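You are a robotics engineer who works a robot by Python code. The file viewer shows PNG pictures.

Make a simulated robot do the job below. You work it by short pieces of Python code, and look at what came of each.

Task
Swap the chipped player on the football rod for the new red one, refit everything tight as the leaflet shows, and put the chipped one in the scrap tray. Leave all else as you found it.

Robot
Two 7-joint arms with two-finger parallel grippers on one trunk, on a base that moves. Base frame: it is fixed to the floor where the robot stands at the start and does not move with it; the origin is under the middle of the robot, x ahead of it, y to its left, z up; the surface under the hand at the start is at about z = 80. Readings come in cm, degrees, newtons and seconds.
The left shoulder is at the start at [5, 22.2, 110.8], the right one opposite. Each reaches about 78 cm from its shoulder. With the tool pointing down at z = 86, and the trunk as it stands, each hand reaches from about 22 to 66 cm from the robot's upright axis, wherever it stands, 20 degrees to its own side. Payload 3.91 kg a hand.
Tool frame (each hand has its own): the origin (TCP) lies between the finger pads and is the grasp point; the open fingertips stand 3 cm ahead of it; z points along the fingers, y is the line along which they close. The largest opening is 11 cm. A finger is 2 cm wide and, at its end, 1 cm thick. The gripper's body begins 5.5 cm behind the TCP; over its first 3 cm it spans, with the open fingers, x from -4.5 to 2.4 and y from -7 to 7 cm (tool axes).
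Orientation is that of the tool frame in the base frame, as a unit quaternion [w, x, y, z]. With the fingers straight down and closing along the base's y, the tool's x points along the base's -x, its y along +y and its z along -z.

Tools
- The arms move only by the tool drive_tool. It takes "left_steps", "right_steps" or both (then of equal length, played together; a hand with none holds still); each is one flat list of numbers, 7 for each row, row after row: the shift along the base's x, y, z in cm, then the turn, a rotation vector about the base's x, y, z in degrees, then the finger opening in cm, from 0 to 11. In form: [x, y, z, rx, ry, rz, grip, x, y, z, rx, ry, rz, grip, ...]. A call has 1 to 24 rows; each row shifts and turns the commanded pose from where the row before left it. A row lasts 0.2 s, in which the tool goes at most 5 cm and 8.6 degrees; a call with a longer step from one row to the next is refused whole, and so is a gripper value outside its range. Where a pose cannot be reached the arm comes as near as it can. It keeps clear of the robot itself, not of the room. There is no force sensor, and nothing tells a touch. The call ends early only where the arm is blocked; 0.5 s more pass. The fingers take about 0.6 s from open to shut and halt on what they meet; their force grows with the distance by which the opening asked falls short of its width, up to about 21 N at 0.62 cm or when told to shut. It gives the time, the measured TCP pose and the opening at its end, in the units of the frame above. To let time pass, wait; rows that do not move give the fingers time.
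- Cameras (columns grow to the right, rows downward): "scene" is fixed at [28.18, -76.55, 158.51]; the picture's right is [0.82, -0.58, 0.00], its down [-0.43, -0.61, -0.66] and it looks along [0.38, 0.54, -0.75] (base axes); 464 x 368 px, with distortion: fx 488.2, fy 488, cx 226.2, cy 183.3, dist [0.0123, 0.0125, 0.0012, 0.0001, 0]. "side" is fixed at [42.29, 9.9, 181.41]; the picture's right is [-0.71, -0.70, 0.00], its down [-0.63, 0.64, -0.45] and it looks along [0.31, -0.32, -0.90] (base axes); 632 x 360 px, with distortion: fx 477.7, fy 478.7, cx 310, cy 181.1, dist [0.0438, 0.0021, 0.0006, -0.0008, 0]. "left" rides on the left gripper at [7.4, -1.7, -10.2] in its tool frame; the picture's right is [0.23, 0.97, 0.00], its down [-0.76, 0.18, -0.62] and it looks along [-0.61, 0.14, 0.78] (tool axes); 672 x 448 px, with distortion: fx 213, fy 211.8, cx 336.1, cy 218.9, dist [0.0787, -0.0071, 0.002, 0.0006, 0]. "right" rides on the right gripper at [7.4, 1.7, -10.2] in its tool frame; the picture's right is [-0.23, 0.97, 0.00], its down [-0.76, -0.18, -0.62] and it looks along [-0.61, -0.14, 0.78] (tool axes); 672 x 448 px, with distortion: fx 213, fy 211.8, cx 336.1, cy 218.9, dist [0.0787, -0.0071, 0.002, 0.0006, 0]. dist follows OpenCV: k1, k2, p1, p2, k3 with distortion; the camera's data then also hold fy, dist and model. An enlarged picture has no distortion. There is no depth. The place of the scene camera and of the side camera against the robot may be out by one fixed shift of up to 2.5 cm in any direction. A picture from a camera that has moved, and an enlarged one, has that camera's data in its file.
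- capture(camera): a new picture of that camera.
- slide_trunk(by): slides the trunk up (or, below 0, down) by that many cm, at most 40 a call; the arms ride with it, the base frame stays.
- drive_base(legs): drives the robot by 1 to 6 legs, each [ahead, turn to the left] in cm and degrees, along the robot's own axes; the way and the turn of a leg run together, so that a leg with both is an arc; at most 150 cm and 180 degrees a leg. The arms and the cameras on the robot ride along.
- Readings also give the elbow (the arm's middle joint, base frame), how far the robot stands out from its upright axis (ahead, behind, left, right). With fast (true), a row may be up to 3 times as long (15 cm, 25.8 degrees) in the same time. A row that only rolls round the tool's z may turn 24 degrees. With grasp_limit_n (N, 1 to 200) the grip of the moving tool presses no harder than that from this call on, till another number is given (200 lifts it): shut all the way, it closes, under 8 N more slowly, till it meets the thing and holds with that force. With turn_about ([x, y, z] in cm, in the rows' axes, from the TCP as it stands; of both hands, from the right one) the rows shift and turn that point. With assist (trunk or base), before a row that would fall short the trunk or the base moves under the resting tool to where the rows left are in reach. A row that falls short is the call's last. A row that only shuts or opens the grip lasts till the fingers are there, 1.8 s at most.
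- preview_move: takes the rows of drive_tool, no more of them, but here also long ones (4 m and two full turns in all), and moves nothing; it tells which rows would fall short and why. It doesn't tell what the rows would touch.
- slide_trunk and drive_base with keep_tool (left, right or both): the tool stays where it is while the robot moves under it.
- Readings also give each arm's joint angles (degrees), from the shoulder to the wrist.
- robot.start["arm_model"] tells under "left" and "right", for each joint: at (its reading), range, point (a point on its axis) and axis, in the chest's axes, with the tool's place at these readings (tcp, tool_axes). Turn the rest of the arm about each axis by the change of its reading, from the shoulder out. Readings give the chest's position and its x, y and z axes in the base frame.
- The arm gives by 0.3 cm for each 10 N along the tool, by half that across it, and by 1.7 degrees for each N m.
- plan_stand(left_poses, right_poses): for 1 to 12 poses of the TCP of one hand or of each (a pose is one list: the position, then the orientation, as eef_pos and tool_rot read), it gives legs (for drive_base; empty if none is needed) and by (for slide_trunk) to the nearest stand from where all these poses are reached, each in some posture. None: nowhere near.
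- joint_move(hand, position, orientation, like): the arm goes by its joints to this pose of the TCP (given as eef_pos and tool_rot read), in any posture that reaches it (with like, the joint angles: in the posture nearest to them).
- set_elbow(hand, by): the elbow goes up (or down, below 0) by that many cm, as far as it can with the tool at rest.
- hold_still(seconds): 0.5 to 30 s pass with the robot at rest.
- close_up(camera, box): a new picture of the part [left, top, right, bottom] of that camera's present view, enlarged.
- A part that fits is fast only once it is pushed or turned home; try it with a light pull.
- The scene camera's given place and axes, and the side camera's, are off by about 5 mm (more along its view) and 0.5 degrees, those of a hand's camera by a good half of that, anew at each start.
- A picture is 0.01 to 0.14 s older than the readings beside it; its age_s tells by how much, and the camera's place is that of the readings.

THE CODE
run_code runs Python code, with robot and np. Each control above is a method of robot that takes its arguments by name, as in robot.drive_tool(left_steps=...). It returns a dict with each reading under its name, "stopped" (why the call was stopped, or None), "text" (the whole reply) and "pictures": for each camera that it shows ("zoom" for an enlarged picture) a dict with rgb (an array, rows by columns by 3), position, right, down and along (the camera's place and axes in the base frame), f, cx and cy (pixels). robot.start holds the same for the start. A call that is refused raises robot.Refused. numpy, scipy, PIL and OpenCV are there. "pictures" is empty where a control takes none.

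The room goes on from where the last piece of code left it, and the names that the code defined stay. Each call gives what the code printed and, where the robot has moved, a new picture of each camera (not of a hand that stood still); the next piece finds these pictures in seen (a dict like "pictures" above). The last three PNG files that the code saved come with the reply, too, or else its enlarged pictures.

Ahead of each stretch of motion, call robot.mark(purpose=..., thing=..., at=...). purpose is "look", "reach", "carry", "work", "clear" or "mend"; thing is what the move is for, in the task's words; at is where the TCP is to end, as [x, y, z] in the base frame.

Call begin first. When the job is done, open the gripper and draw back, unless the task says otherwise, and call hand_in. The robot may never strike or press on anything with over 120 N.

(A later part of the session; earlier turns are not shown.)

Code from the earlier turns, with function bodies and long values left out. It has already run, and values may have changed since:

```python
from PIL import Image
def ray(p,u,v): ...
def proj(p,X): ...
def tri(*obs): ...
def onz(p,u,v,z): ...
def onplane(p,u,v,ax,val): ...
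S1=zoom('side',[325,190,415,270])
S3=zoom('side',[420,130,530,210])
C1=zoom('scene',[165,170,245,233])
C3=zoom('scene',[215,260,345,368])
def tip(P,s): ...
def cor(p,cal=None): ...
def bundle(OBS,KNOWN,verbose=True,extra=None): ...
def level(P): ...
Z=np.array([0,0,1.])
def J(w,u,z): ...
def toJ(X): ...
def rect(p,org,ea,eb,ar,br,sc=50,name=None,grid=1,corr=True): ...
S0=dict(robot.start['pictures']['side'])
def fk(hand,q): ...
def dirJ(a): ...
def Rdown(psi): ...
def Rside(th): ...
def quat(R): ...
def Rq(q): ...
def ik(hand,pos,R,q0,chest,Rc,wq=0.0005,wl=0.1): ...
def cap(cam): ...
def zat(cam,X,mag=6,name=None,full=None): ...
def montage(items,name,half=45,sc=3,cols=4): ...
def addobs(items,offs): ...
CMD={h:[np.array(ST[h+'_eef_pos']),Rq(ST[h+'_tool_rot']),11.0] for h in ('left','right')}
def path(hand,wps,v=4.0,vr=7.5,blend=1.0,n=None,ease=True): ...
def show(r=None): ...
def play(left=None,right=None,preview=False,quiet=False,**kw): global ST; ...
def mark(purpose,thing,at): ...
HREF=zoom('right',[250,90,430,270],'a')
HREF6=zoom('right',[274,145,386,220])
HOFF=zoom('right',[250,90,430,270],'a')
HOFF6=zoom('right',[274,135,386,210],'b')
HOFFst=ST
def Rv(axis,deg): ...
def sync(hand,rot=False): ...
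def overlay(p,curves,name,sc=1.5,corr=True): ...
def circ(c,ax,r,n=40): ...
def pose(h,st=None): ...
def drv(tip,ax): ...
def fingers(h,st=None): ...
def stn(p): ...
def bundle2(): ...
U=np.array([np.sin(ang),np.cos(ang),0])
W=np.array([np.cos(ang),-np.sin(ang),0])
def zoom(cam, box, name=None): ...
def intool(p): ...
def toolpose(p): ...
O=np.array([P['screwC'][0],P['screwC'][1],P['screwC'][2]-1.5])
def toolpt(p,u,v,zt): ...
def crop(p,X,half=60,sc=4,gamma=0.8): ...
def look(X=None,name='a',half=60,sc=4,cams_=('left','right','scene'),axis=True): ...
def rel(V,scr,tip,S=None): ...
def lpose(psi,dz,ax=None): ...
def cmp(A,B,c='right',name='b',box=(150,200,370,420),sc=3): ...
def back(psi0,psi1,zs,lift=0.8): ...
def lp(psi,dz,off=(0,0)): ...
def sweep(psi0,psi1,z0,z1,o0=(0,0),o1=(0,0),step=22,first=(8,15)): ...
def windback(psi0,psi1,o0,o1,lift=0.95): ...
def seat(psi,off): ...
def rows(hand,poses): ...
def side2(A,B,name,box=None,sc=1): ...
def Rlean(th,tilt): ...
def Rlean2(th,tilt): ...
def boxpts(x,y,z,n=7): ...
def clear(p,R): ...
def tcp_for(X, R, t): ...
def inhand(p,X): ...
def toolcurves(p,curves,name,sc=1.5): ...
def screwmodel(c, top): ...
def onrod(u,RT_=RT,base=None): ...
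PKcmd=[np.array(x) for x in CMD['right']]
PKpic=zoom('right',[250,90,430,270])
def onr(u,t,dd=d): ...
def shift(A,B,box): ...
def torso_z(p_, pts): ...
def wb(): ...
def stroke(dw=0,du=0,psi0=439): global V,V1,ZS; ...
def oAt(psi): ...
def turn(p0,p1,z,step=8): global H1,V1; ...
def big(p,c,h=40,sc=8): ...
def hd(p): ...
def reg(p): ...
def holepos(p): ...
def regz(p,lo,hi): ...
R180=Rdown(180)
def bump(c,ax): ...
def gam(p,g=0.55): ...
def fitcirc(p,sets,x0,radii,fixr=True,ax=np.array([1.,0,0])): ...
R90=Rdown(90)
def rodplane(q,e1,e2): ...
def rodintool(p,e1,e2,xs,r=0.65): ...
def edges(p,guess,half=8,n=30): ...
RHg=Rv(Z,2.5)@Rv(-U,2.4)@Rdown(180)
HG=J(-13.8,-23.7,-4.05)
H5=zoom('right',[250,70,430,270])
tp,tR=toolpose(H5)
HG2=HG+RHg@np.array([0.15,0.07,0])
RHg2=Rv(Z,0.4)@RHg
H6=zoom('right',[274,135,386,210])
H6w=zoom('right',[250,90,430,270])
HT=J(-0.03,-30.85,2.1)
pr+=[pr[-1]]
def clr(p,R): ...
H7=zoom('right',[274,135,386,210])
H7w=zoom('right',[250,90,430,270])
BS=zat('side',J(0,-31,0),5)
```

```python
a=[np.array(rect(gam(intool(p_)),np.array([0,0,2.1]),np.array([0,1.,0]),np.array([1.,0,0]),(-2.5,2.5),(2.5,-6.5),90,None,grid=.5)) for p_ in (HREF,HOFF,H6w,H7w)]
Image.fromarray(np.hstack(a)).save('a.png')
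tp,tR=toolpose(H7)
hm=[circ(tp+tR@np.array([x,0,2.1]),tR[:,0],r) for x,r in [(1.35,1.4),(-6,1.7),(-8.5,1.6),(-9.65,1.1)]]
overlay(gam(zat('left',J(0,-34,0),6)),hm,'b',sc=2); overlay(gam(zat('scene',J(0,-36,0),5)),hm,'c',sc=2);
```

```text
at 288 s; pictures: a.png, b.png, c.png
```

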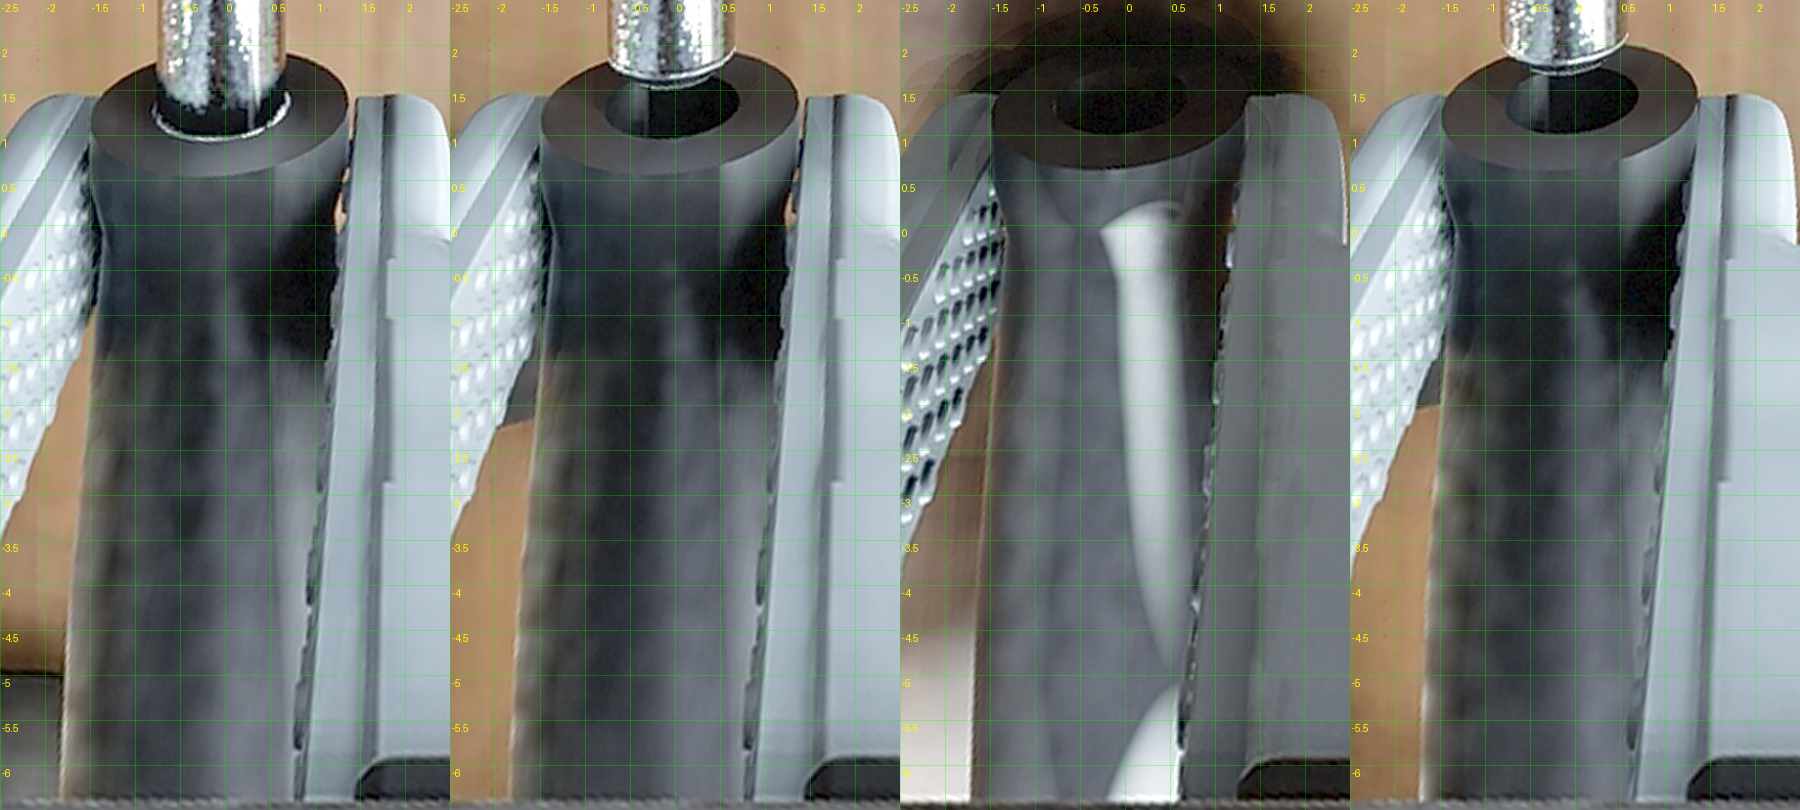

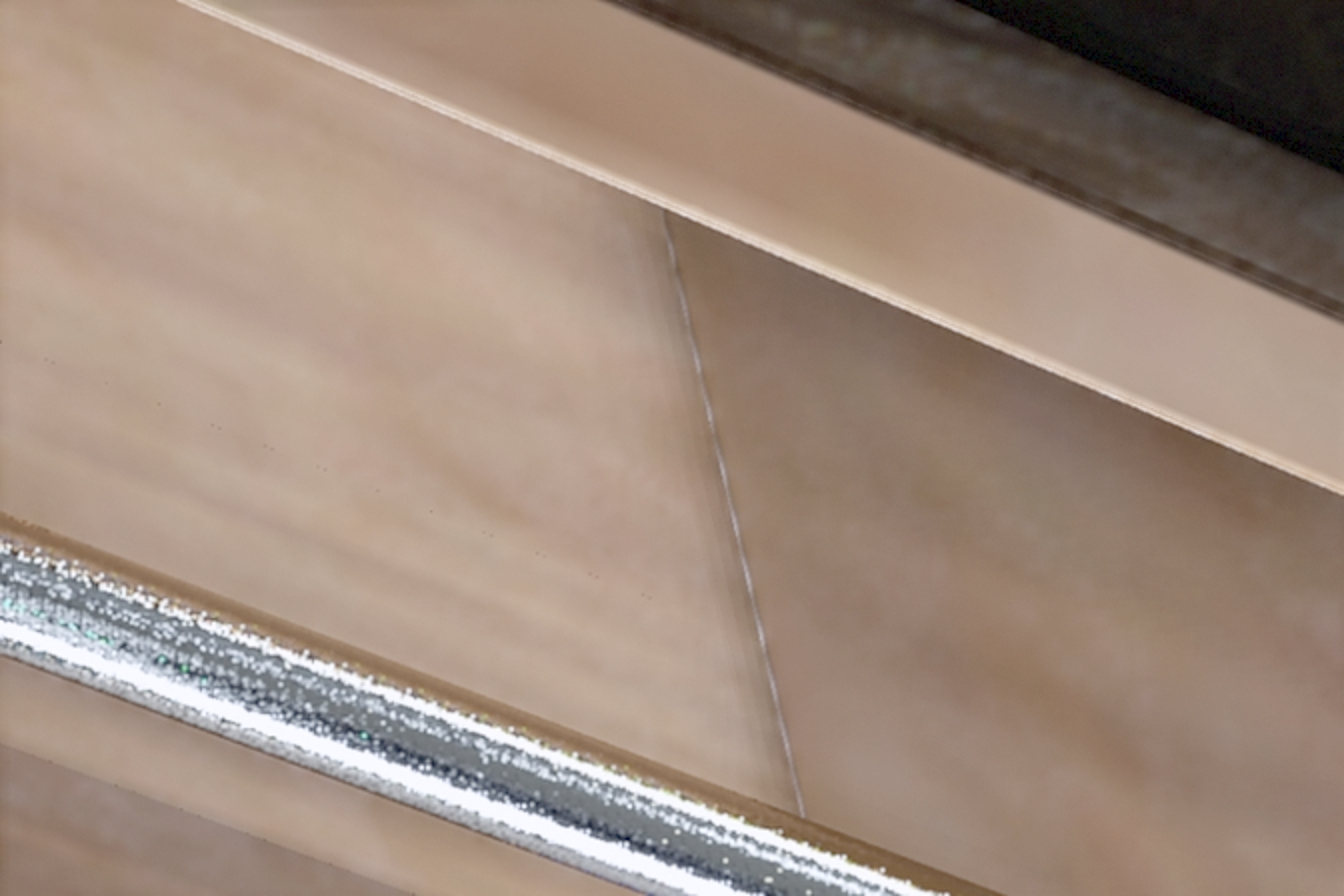

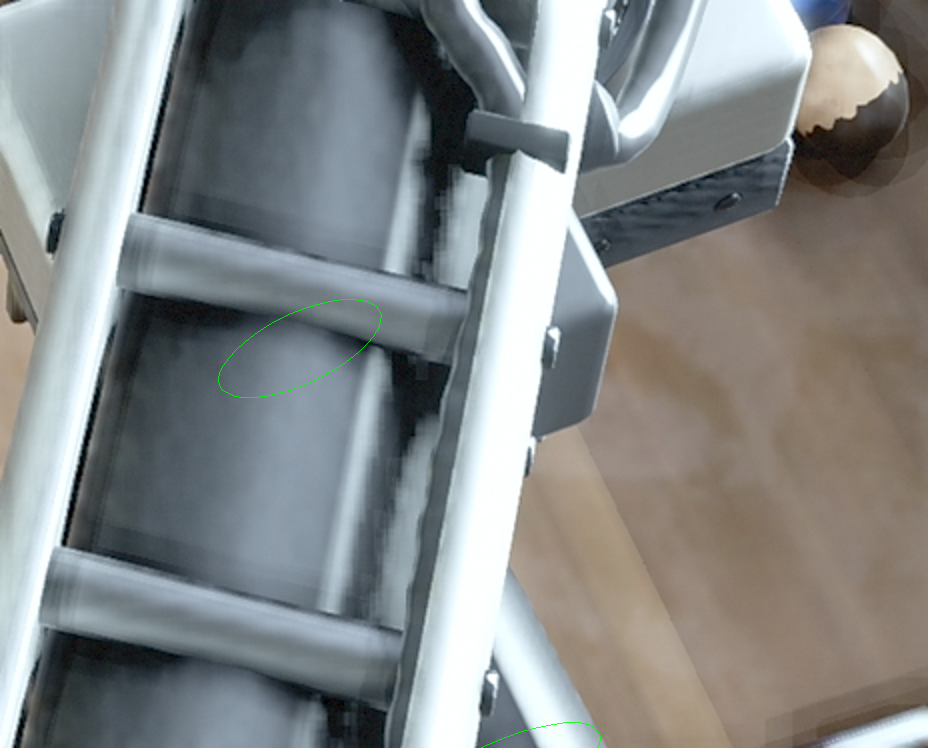

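```python
RHp=Rdown(89.5)
mark('work','handle',J(-0.12,-22.3,2.1))
pr=path('right',[(J(-0.12,-30.6,2.11),RHp,0,0.3),(J(-0.12,-29.5,2.11),RHp,0,0.5),(J(-0.11,-23.4,2.1),RHp,0,0.9)])
play(right=pr)
H8w=zoom('right',[250,90,430,270]); print(toJ(toolpose(H8w)[0]))
a=[np.array(rect(gam(intool(p_)),np.array([0,0,2.1]),np.array([0,1.,0]),np.array([1.,0,0]),(-2.5,2.5),(4.5,-6.5),90,None,grid=.5)) for p_ in (HREF,H7w,H8w)]
Image.fromarray(np.hstack(a)).save('a.png')
```

```text
left J [-10.021  19.165  24.11 ] err [-0.021  0.165  0.11 ] rot err [-0.025  0.112 -0.327] grip 7.94 q [123.2, 65.9, -91.9, 104.3, -68.5, 113.6, -128.5]
right J [ -0.176 -23.43    2.1  ] err [-0.066 -0.03   0.   ] rot err [-0.181  0.14   0.033] grip 2.53 q [76.6, 28.7, -76.1, 93.3, 78.6, -98.1, 153.7]
t 290.2 stopped None chest z 110.98
[ -0.035 -23.319   2.238]
at 291 s; pictures: scene, right, side, a.png
```

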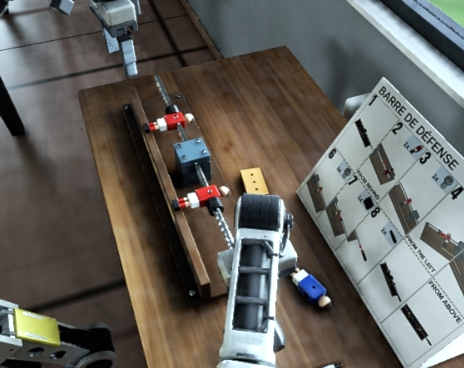

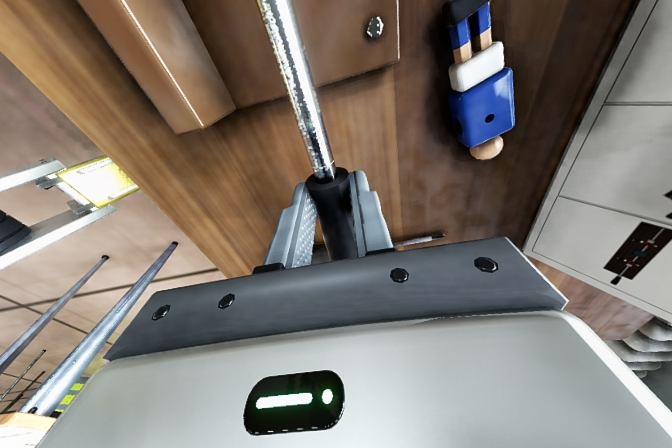

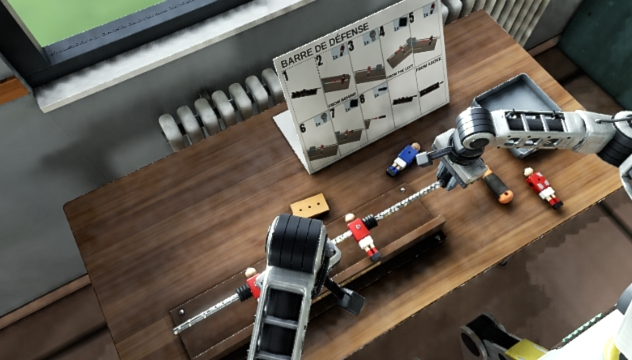

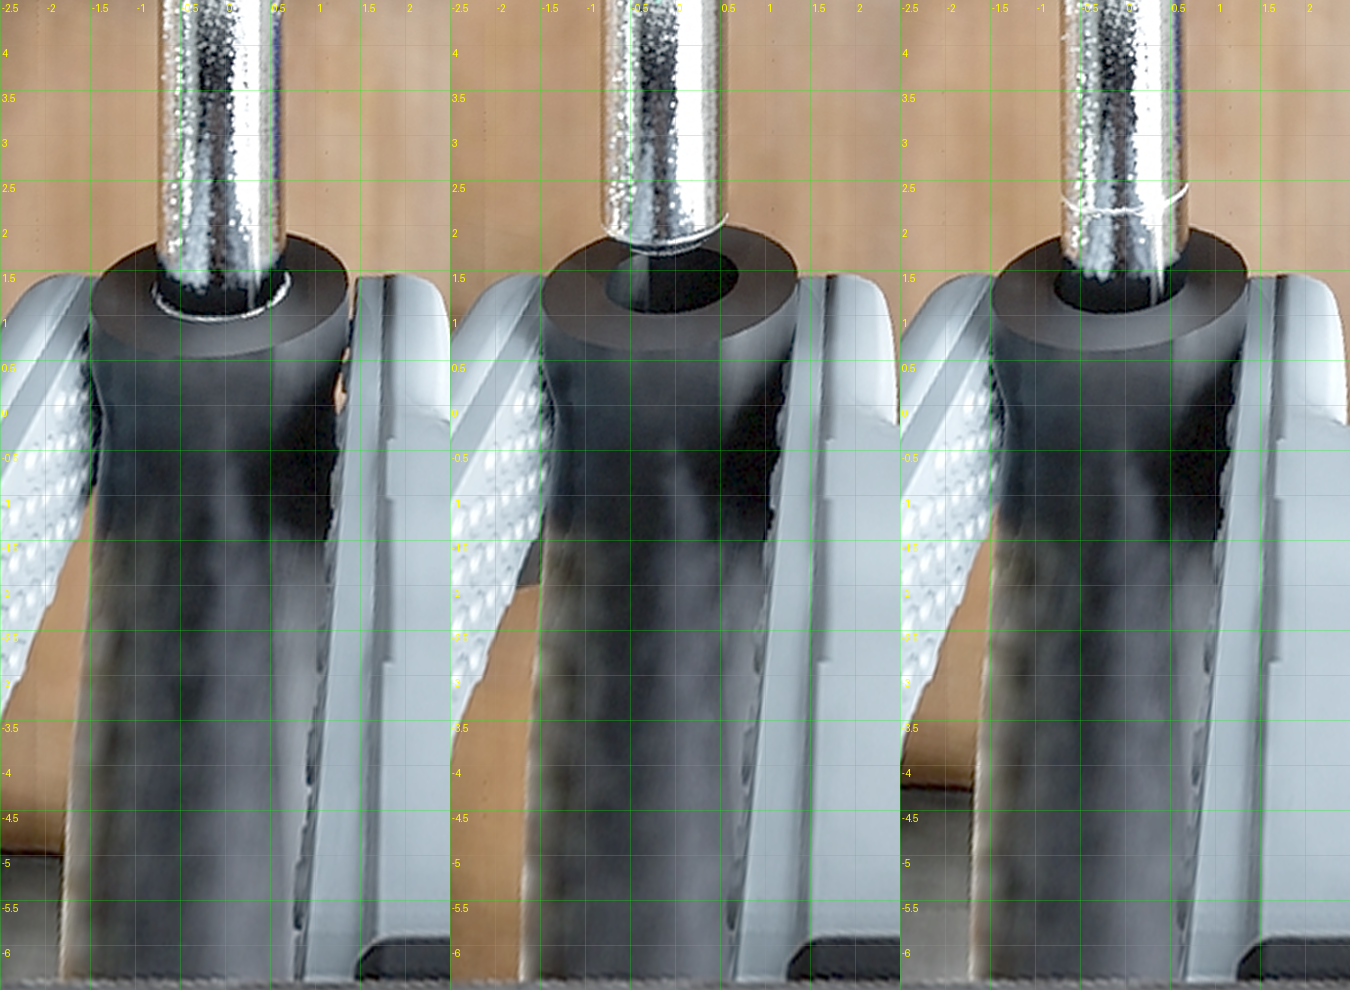

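```python
mark('work','handle',J(-0.11,-22.05,2.1))
play(right=[(J(-0.11,u,2.1),RHp,0) for u in (-22.95,-22.6,-22.35,-22.18,-22.03,-22.03)])
H9w=zoom('right',[250,90,430,270]); H9=zoom('right',[274,145,386,220]); print(toJ(toolpose(H9w)[0]))
a=[np.array(rect(gam(intool(p_)),np.array([0,0,2.1]),np.array([0,1.,0]),np.array([1.,0,0]),(-2,2),(3.2,0),200,None,grid=.5)) for p_ in (HREF6,H9)]
Image.fromarray(np.hstack(a)).save('a.png')
BS=zat('side',J(0,-21,0)); a=rect(gam(BS),O,U,W,(-18,-25),(3,-3),110,None,grid=.5); b=rect(gam(S3),O,U,W,(-18,-25),(3,-3),110,None,grid=.5)
Image.fromarray(np.hstack([np.array(b),np.array(a)])).save('b.png')
```

```text
left J [-9.986 18.843 24.23 ] err [ 0.014 -0.157  0.23 ] rot err [-0.112 -0.025 -0.327] grip 7.94 q [123.2, 65.9, -91.9, 104.3, -68.5, 113.6, -128.5]
right J [  0.08  -22.419   2.22 ] err [ 0.19  -0.389  0.12 ] rot err [-0.412  0.029  0.033] grip 2.53 q [76.7, 26.7, -76.2, 92.1, 78.2, -98.4, 154.5]
t 292.1 stopped None chest z 110.83
[ -0.014 -22.498   2.156]
at 292 s; pictures: scene, right, side, a.png, b.png
```

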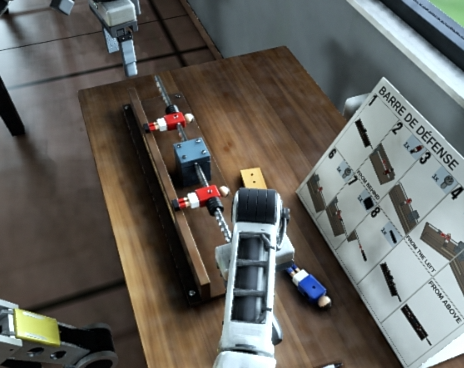

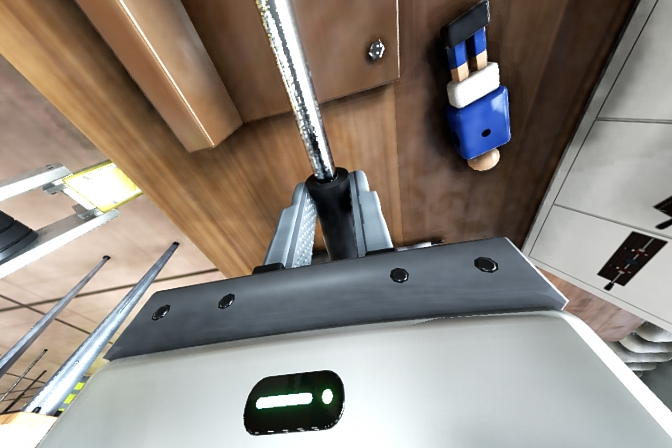

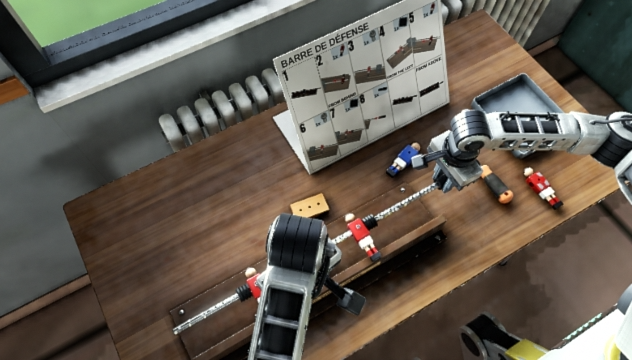

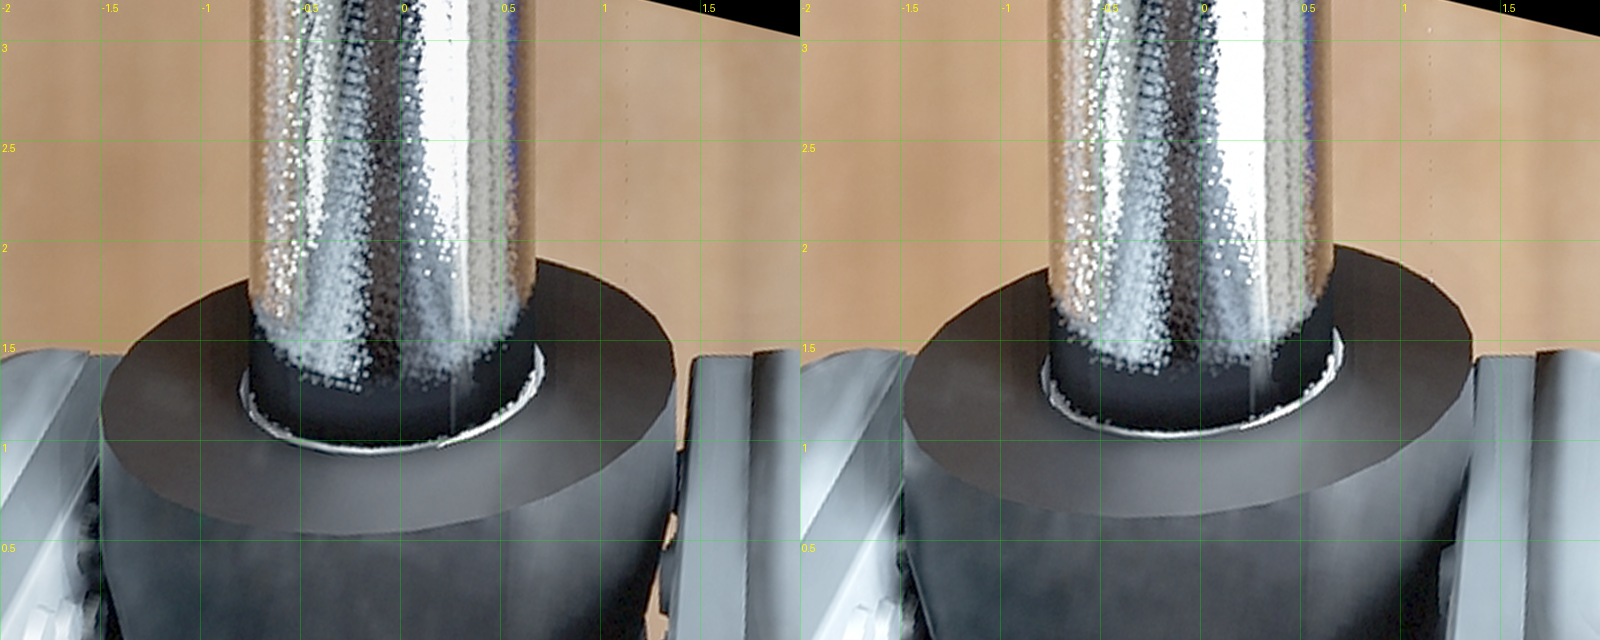

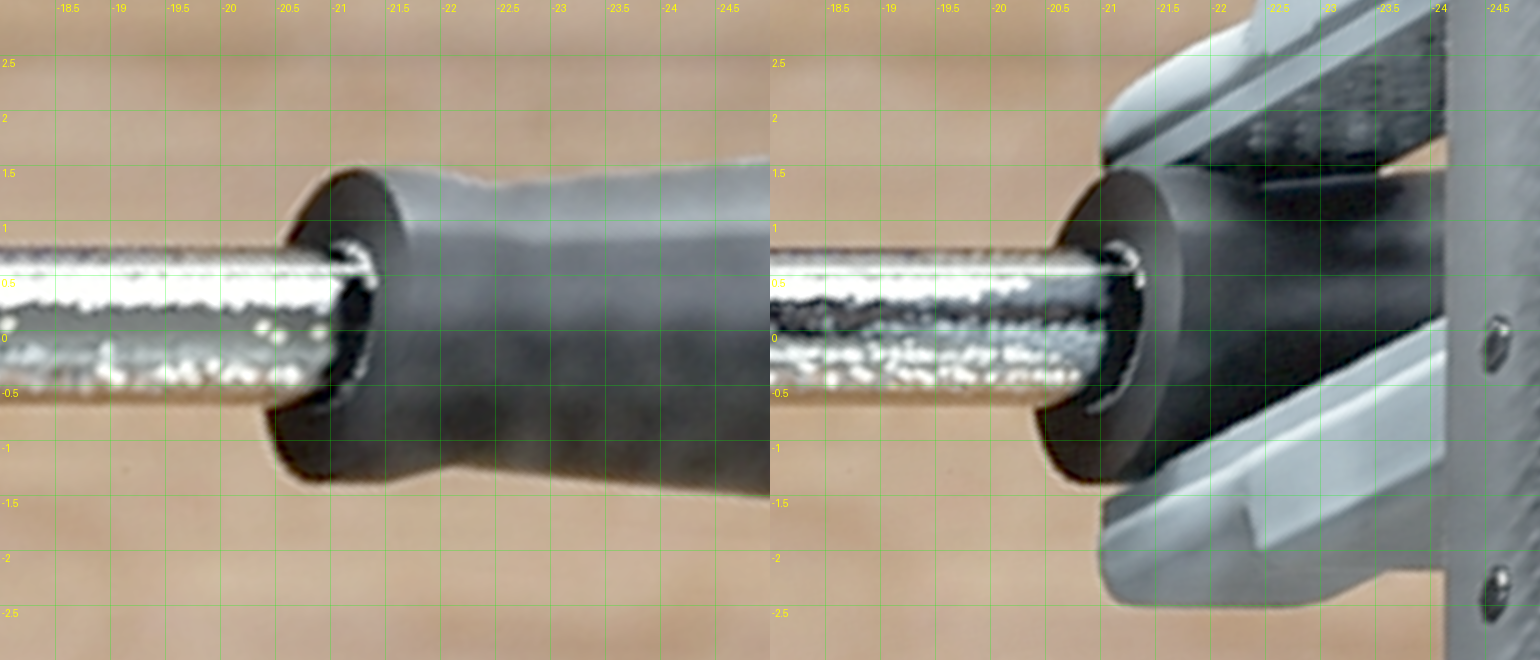

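```python
pH=J(-0.08,-22.3,2.1)
mark('clear','handle',pH+4*Z)
play(right=[(J(-0.1,-22.2,2.1),RHp,0),(J(-0.09,-22.25,2.1),RHp,2.9),(pH,RHp,4.6)])
H10=zoom('right',[274,145,386,220]); print(toJ(toolpose(H10)[0]))
a=[np.array(rect(gam(intool(p_)),np.array([0,0,2.1]),np.array([0,1.,0]),np.array([1.,0,0]),(-2,2),(3.2,0),200,None,grid=.5)) for p_ in (HREF6,H10)]
Image.fromarray(np.hstack(a)).save('a.png')
TZ=zoom('side',[450,60,600,220])
Image.fromarray(np.hstack([np.array(rect(gam(p_,0.8),J(0,0,-7.2),U,W,(-36,-68),(22,-20),25,None,2)) for p_ in (S0,TZ)])).save('b.png')
print(toJ(PKcmd[0]),PKcmd[2],toJ(toolpose(PKpic)[0]))
Image.fromarray(PKpic['rgb']).save('c.png')
```

```text
left J [-9.902 18.99  24.18 ] err [ 0.098 -0.01   0.18 ] rot err [-0.112 -0.025 -0.327] grip 7.94 q [123.2, 65.9, -91.9, 104.3, -68.5, 113.6, -128.5]
right J [  0.022 -22.124   2.16 ] err [0.102 0.176 0.06 ] rot err [ 0.021 -0.161  0.194] grip 4.58 q [76.6, 26.8, -76.1, 92.4, 78.2, -98.1, 154.5]
t 293.2 stopped None chest z 110.88
[  0.155 -22.385   2.131]
[-11.3  -44.8   -4.05] 4.8 [-11.31  -44.906  -3.914]
at 293 s; pictures: scene, right, side, a.png, b.png, c.png
```

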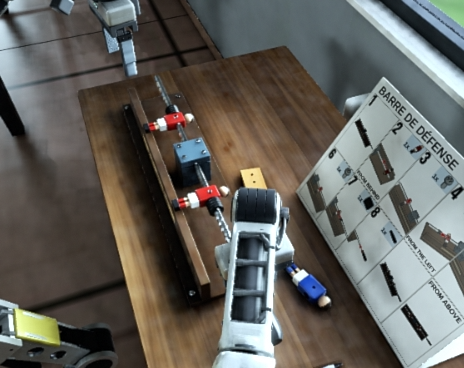

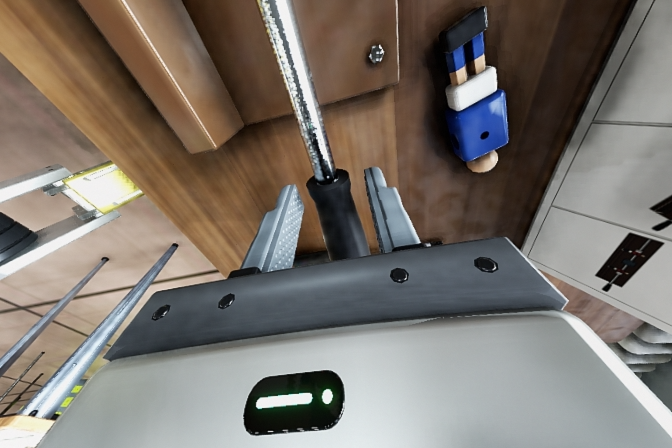

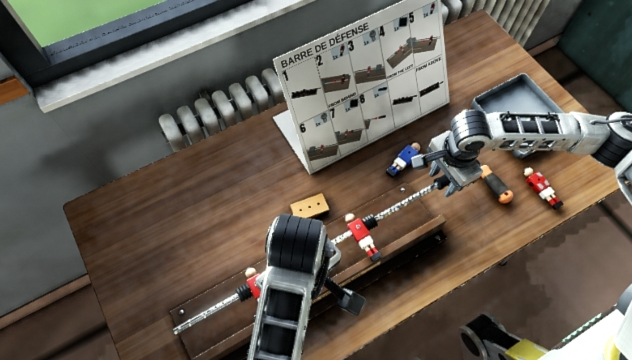

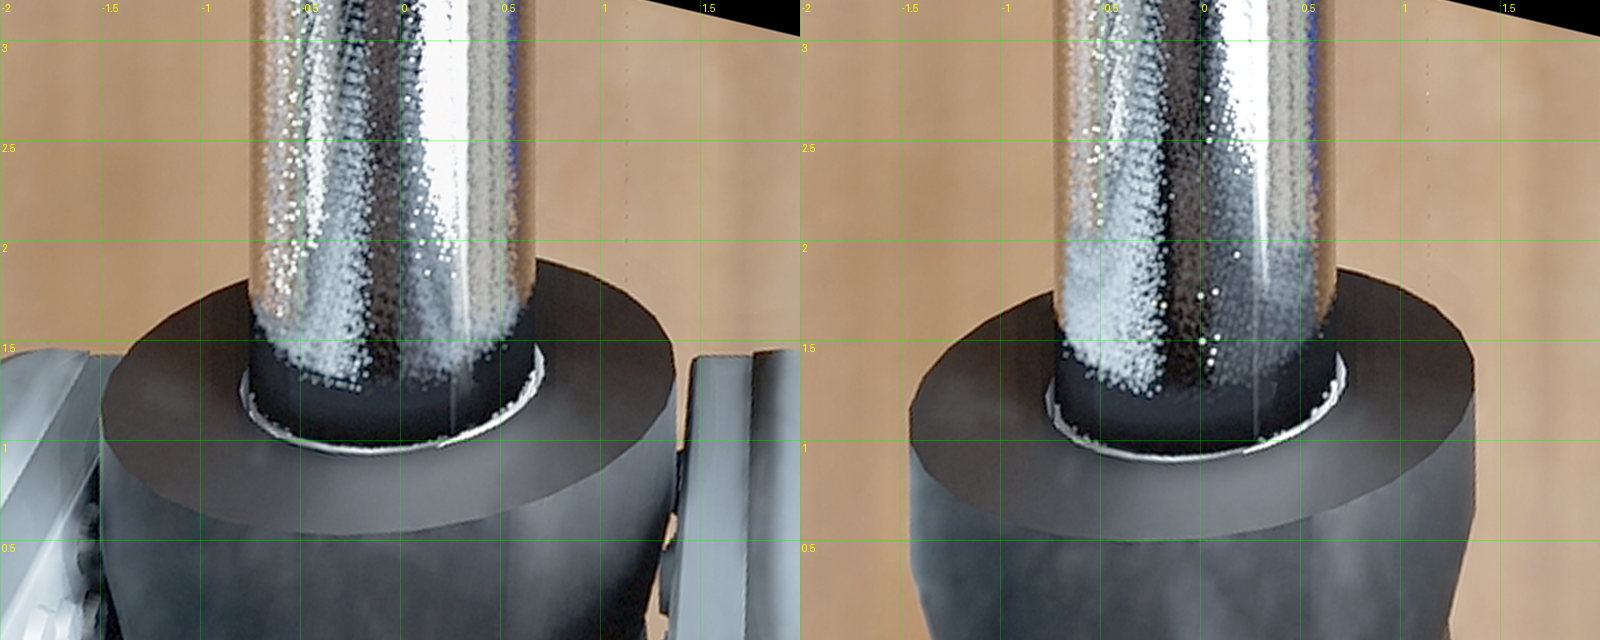

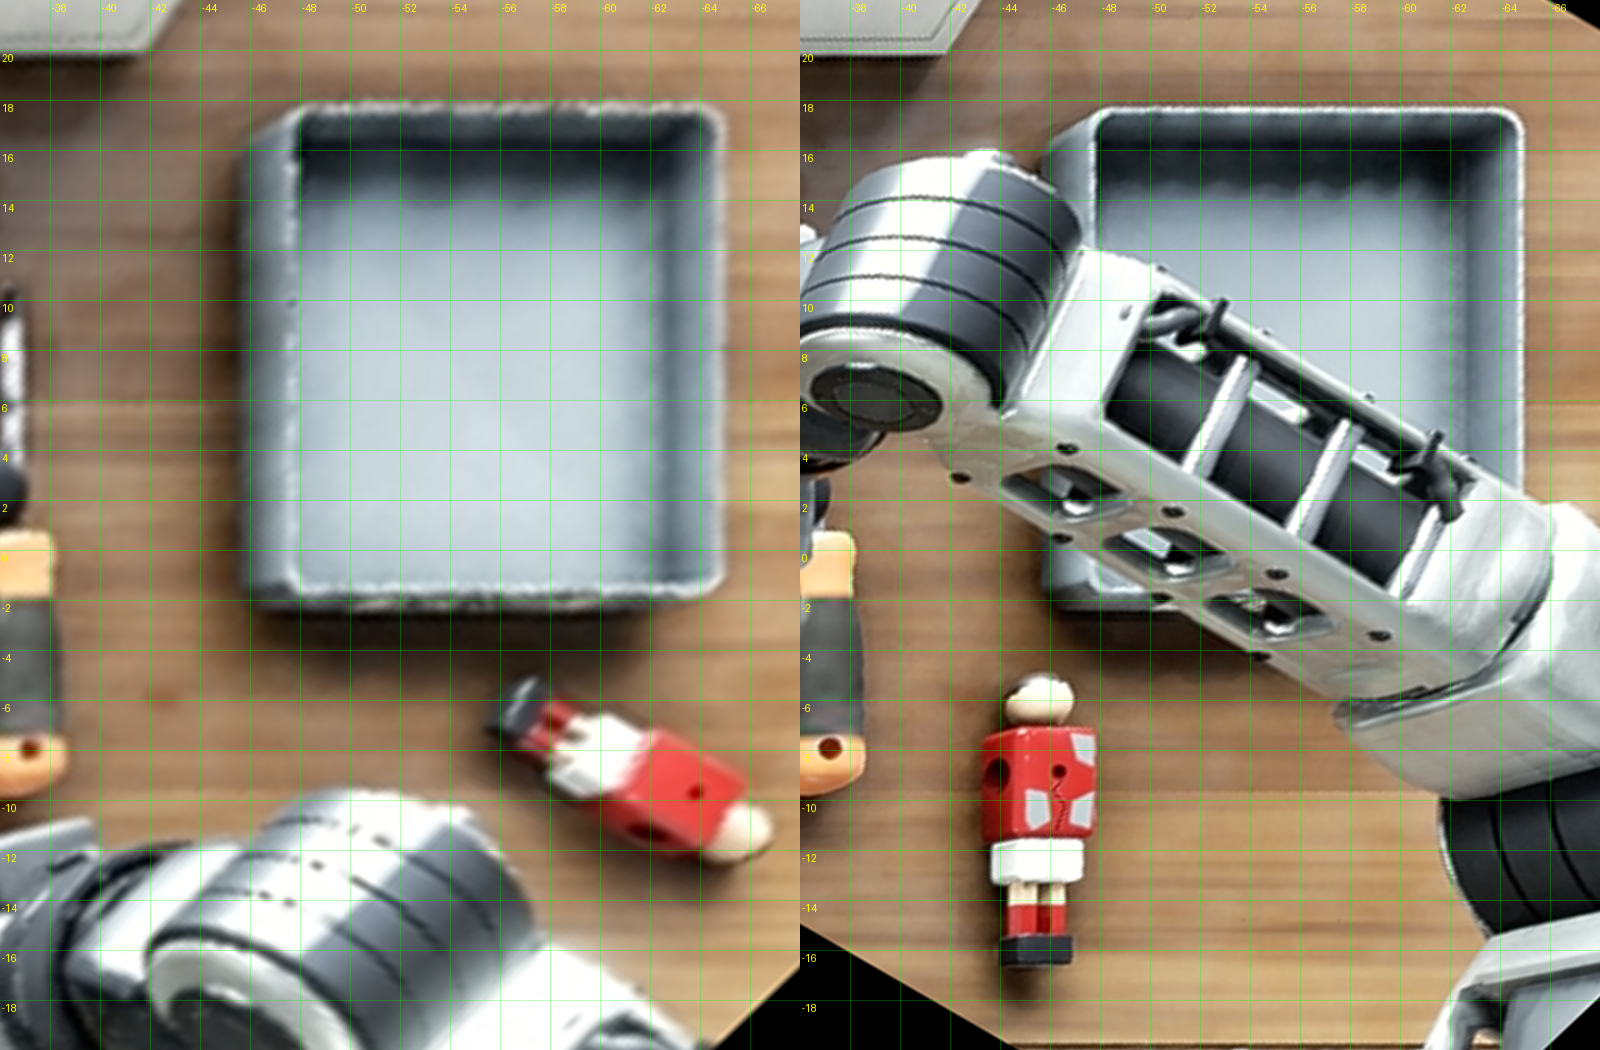

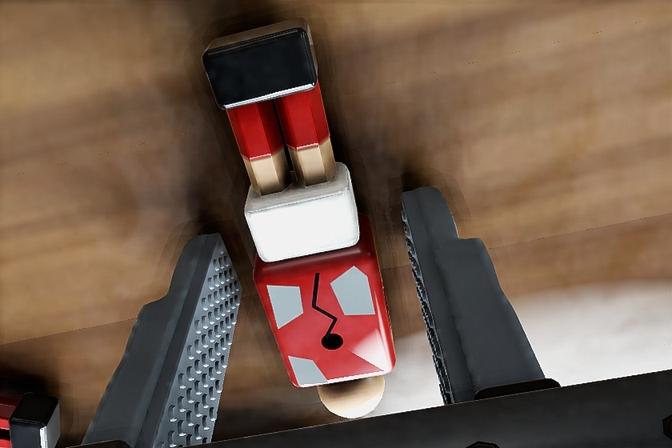

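```python
PG=J(-11.0,-44.8,-4.0)
mark('reach','chipped player',PG)
pr=path('right',[(J(-0.1,-22.4,5.9),RHp,4.8,2.2),(J(-9.5,-41.5,5.2),Rdown(168),4.8),(PG+5.0*Z,R180,4.8),(PG+2.2*Z,R180,4.8,2.2)]); pr+=[pr[-1]]
print([toJ(p).round(1).tolist() for p,R,g in pr])
play(right=pr,preview=True)
play(right=pr)
K1=zoom('right',[250,70,430,270]); print(toJ(toolpose(K1)[0]))
rect(gam(intool(K1)),np.array([0,0,3.2]),np.array([0,1.,0]),np.array([1.,0,0]),(-4,4),(7,-7),60,'a',grid=1);
```

```text
[[-0.1, -22.3, 3.1], [-0.1, -22.4, 5.1], [-0.6, -23.5, 5.9], [-1.5, -25.2, 5.8], [-2.3, -27.0, 5.7], [-3.2, -28.7, 5.7], [-4.0, -30.4, 5.6], [-4.9, -32.1, 5.5], [-5.7, -33.9, 5.5], [-6.6, -35.6, 5.4], [-7.4, -37.3, 5.4], [-8.3, -39.0, 5.3], [-9.1, -40.8, 5.2], [-10.0, -42.6, 3.8], [-10.8, -44.4, 1.3], [-11.0, -44.8, -0.8], [-11.0, -44.8, -1.8], [-11.0, -44.8, -1.8]]
18 rows: every row is in reach
left J [-9.902 18.99  24.19 ] err [ 0.098 -0.01   0.19 ] rot err [-0.112 -0.025 -0.327] grip 7.94 q [123.0, 66.1, -92.0, 104.6, -68.7, 113.3, -128.5]
right J [-11.084 -45.047  -1.8  ] err [-0.084 -0.247  0.   ] rot err [ 0.144 -0.212 -0.001] grip 4.78 q [63.5, 76.4, -73.8, 121.7, 79.7, -84.8, 45.8]
t 297.1 stopped None chest z 111.13
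[-11.14  -44.968  -1.714]
at 297 s; pictures: scene, right, side, a.png
```

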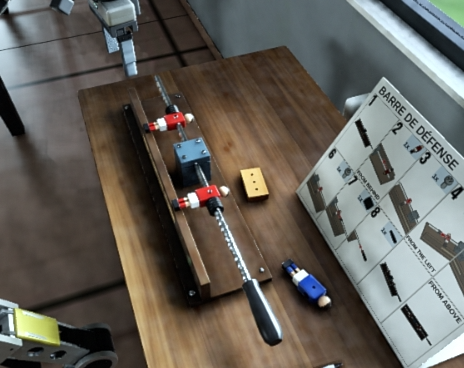

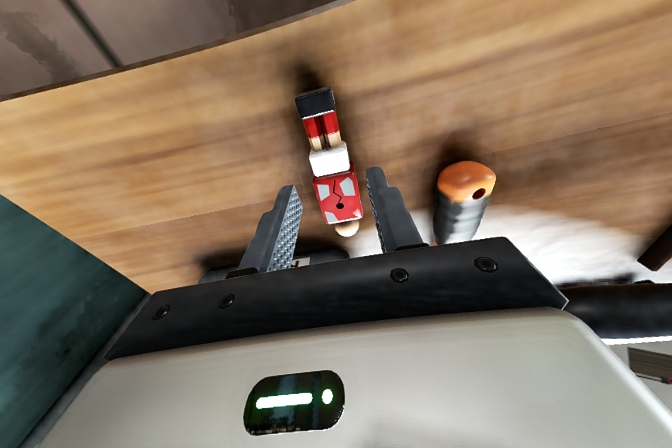

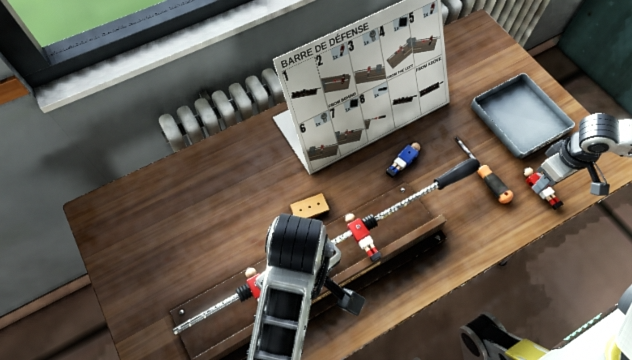

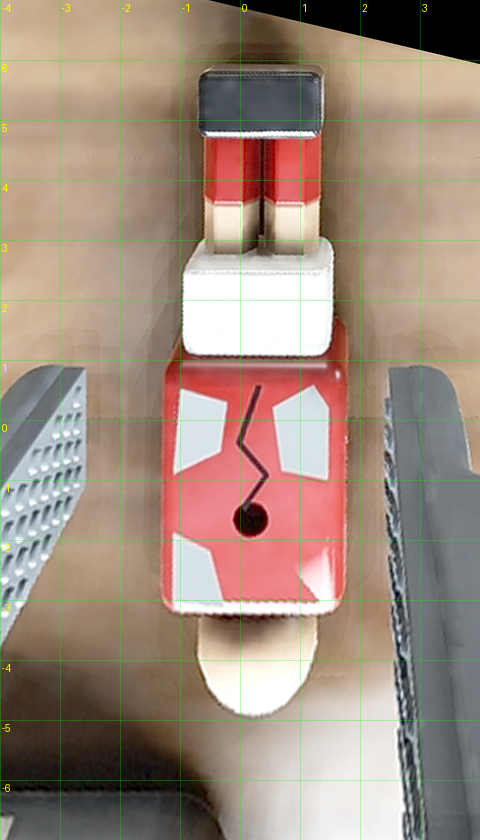

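```python
PG2=PG+0.18*U+0.3*W
mark('reach','chipped player',PG2)
pr=path('right',[(PG2+1.0*Z,R180,4.6,1.5),(PG2,R180,4.2,1.0)]); pr+=[pr[-1],(PG2,R180,0.0)]
play(right=pr)
K2=zoom('right',[250,90,430,270],'a'); print(toJ(toolpose(K2)[0]))
TZ=zoom('side',[460,65,585,165],'b')
```

```text
left J [-9.899 18.98  24.19 ] err [ 0.101 -0.02   0.19 ] rot err [-0.112 -0.025 -0.327] grip 7.94 q [123.0, 66.1, -92.0, 104.6, -68.7, 113.3, -128.5]
right J [-10.677 -44.709  -3.92 ] err [ 0.023 -0.089  0.08 ] rot err [ 0.257 -0.197 -0.114] grip 3.16 q [61.1, 74.5, -75.2, 119.7, 76.9, -82.2, 46.2]
t 299.6 stopped None chest z 111.13
[-10.607 -44.607  -3.825]
at 300 s; pictures: scene, right, side, a.png, b.png
```

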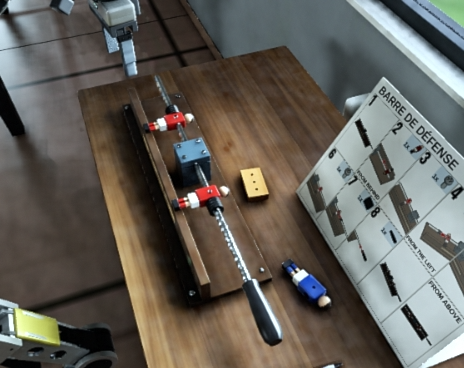

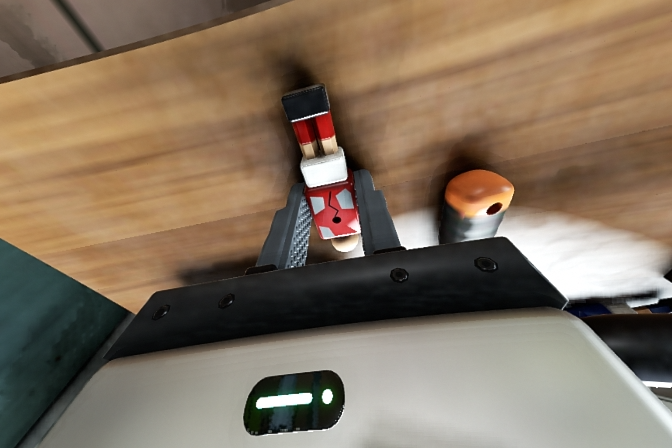

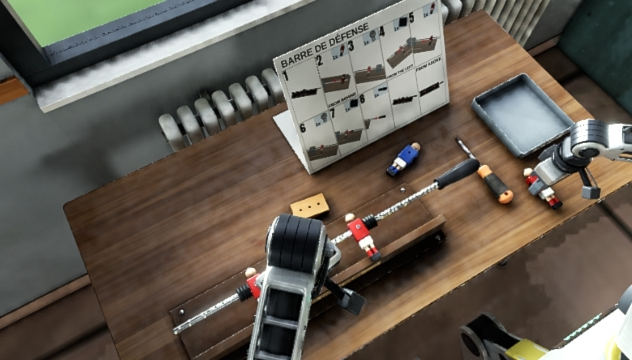

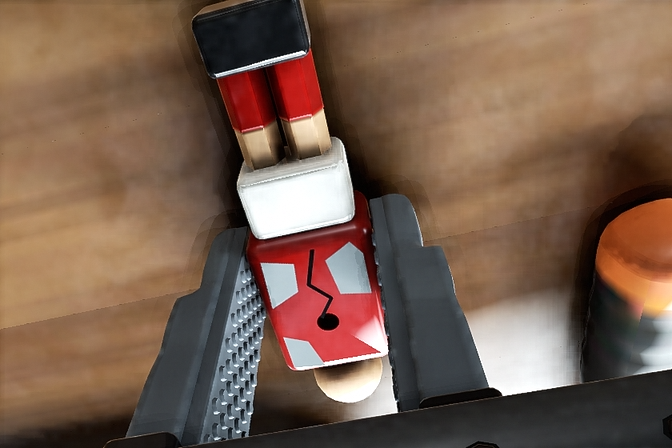

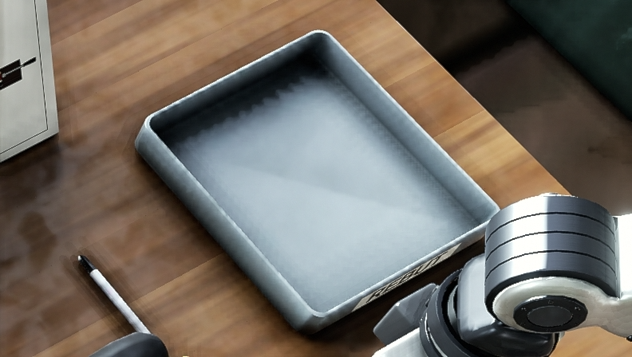

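```python
TT=J(6.8,-53.8,-3.72)
mark('carry','chipped player',TT)
pr=path('right',[(PG2+5.8*Z,R180,0,2.5),(TT+5.5*Z,R180,0,3.5),(TT+1.2*Z,R180,0,2.0),(TT+0.3*Z,R180,0,0.6)]); pr+=[pr[-1]]
print([toJ(p).round(1).tolist() for p,R,g in pr])
play(right=pr,preview=True)
```

```text
[[-10.7, -44.6, -2.8], [-10.7, -44.6, -0.4], [-10.1, -44.9, 1.6], [-7.4, -46.3, 1.8], [-4.4, -47.9, 1.8], [-1.4, -49.5, 1.8], [1.6, -51.1, 1.8], [4.6, -52.7, 1.8], [6.7, -53.7, 1.2], [6.8, -53.8, -0.7], [6.8, -53.8, -2.4], [6.8, -53.8, -3.1], [6.8, -53.8, -3.4], [6.8, -53.8, -3.4]]
14 rows: every row is in reach
at 301 s; pictures: scene, side
```

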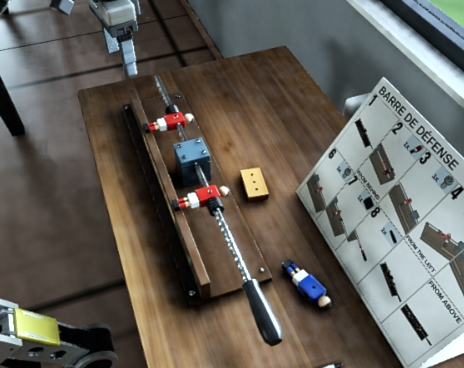

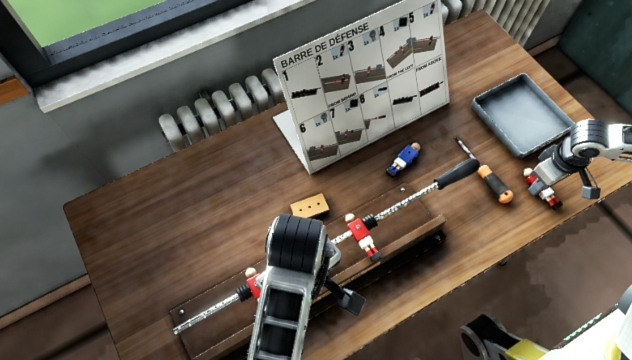

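```python
pr=path('right',[(PG2+5.8*Z,R180,0,2.5),(TT+5.5*Z,R180,0,3.5),(TT+1.2*Z,R180,0,2.0),(TT,R180,0,0.5)]); pr+=[pr[-1]]
mark('carry','chipped player',TT)
play(right=pr)
K3=zoom('right',[250,90,430,270]); side2(K2,K3,'a'); print(toJ(toolpose(K3)[0]))
```

```text
left J [-9.911 18.987 24.2  ] err [ 0.089 -0.013  0.2  ] rot err [-0.112 -0.025 -0.327] grip 7.94 q [123.2, 65.9, -91.8, 104.2, -68.5, 113.7, -128.5]
right J [  6.94  -53.877  -3.53 ] err [ 0.14  -0.077  0.19 ] rot err [ 0.272 -0.311 -0.114] grip 3.16 q [72.6, 51.7, -75.3, 63.3, 80.2, -85.7, 11.6]
t 304.1 stopped None chest z 110.82
[  6.816 -53.884  -3.411]
at 304 s; pictures: scene, right, side, a.png
```

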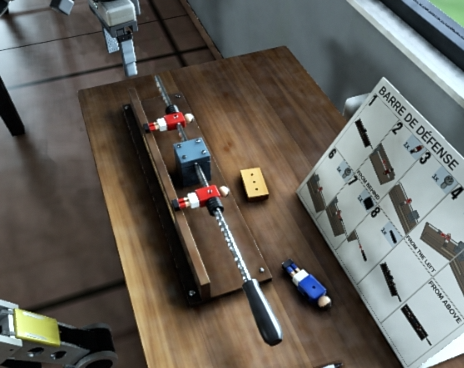

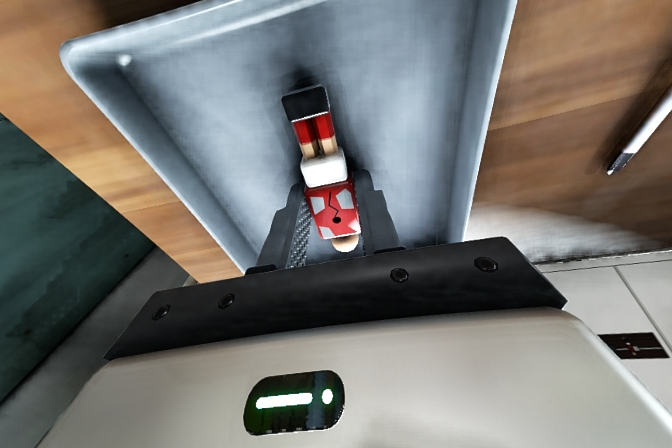

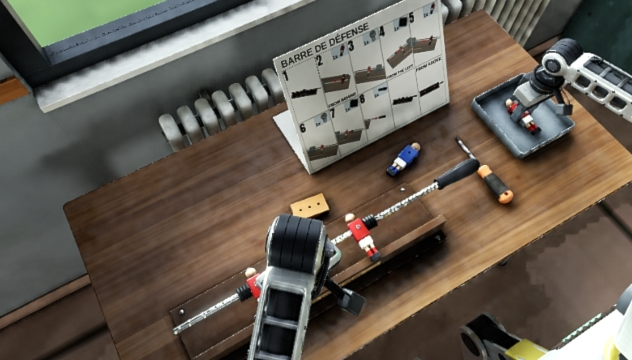

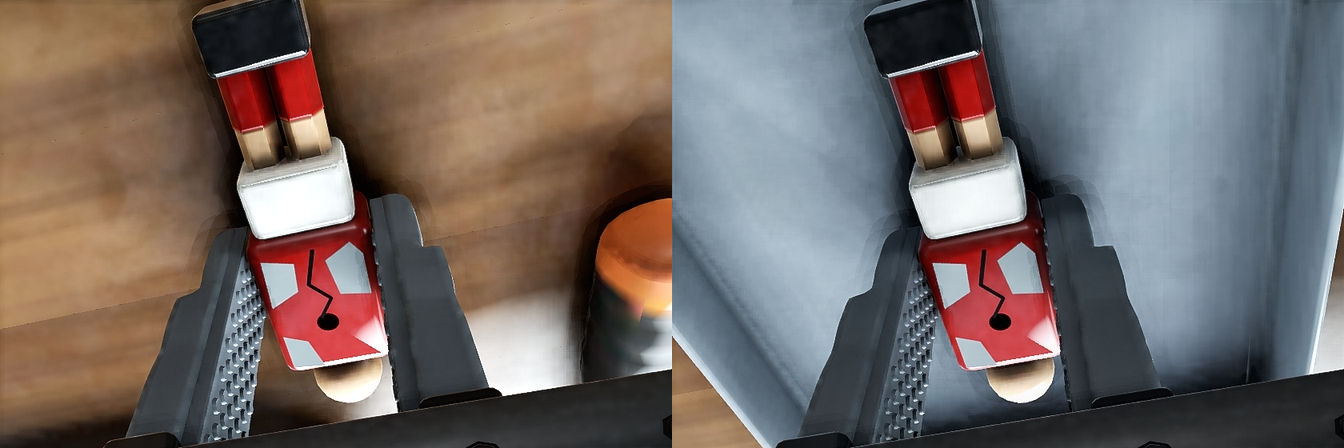

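```python
END=J(-12,-52,20)
mark('clear','chipped player',END)
pr0=[(TT,R180,3.4),(TT,R180,5.0)]
sv=CMD['right']; CMD['right']=list(pr0[-1])
pr=pr0+path('right',[(TT+7*Z,R180,5.5,2.5),(END,R180,8,3.5)]); CMD['right']=sv
play(right=pr,preview=True)
play(right=pr)
F1=zoom('side',[325,190,415,270]); F3=zoom('side',[420,130,530,210]); FC1=zoom('scene',[165,170,245,233]); FC3=zoom('scene',[215,260,345,368])
Image.fromarray(np.vstack([np.hstack([C1['rgb'],FC1['rgb']]),np.hstack([C3['rgb'],FC3['rgb']])])).resize((1392,1122),Image.LANCZOS).save('a.png')
Image.fromarray(np.vstack([np.hstack([S1['rgb'],F1['rgb']]),np.hstack([S3['rgb'],F3['rgb']])])).save('b.png')
sd=cap('side'); Image.fromarray(np.vstack([S0['rgb'],sd['rgb']])).resize((1264,1440),Image.LANCZOS).save('c.png')
```

```text
14 rows: every row is in reach
left J [-9.914 18.997 24.17 ] err [ 0.086 -0.003  0.17 ] rot err [-0.025  0.112 -0.327] grip 7.94 q [122.1, 66.4, -91.6, 105.1, -69.1, 113.1, -128.4]
right J [-12.063 -51.99   20.1  ] err [-0.063  0.01   0.1  ] rot err [ 0.045 -0.341 -0.114] grip 7.94 q [103.3, 81.0, -74.2, 110.6, 103.0, -115.9, 34.0]
t 308.4 stopped None chest z 111.57
at 309 s; pictures: scene, right, side, a.png, b.png, c.png
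```

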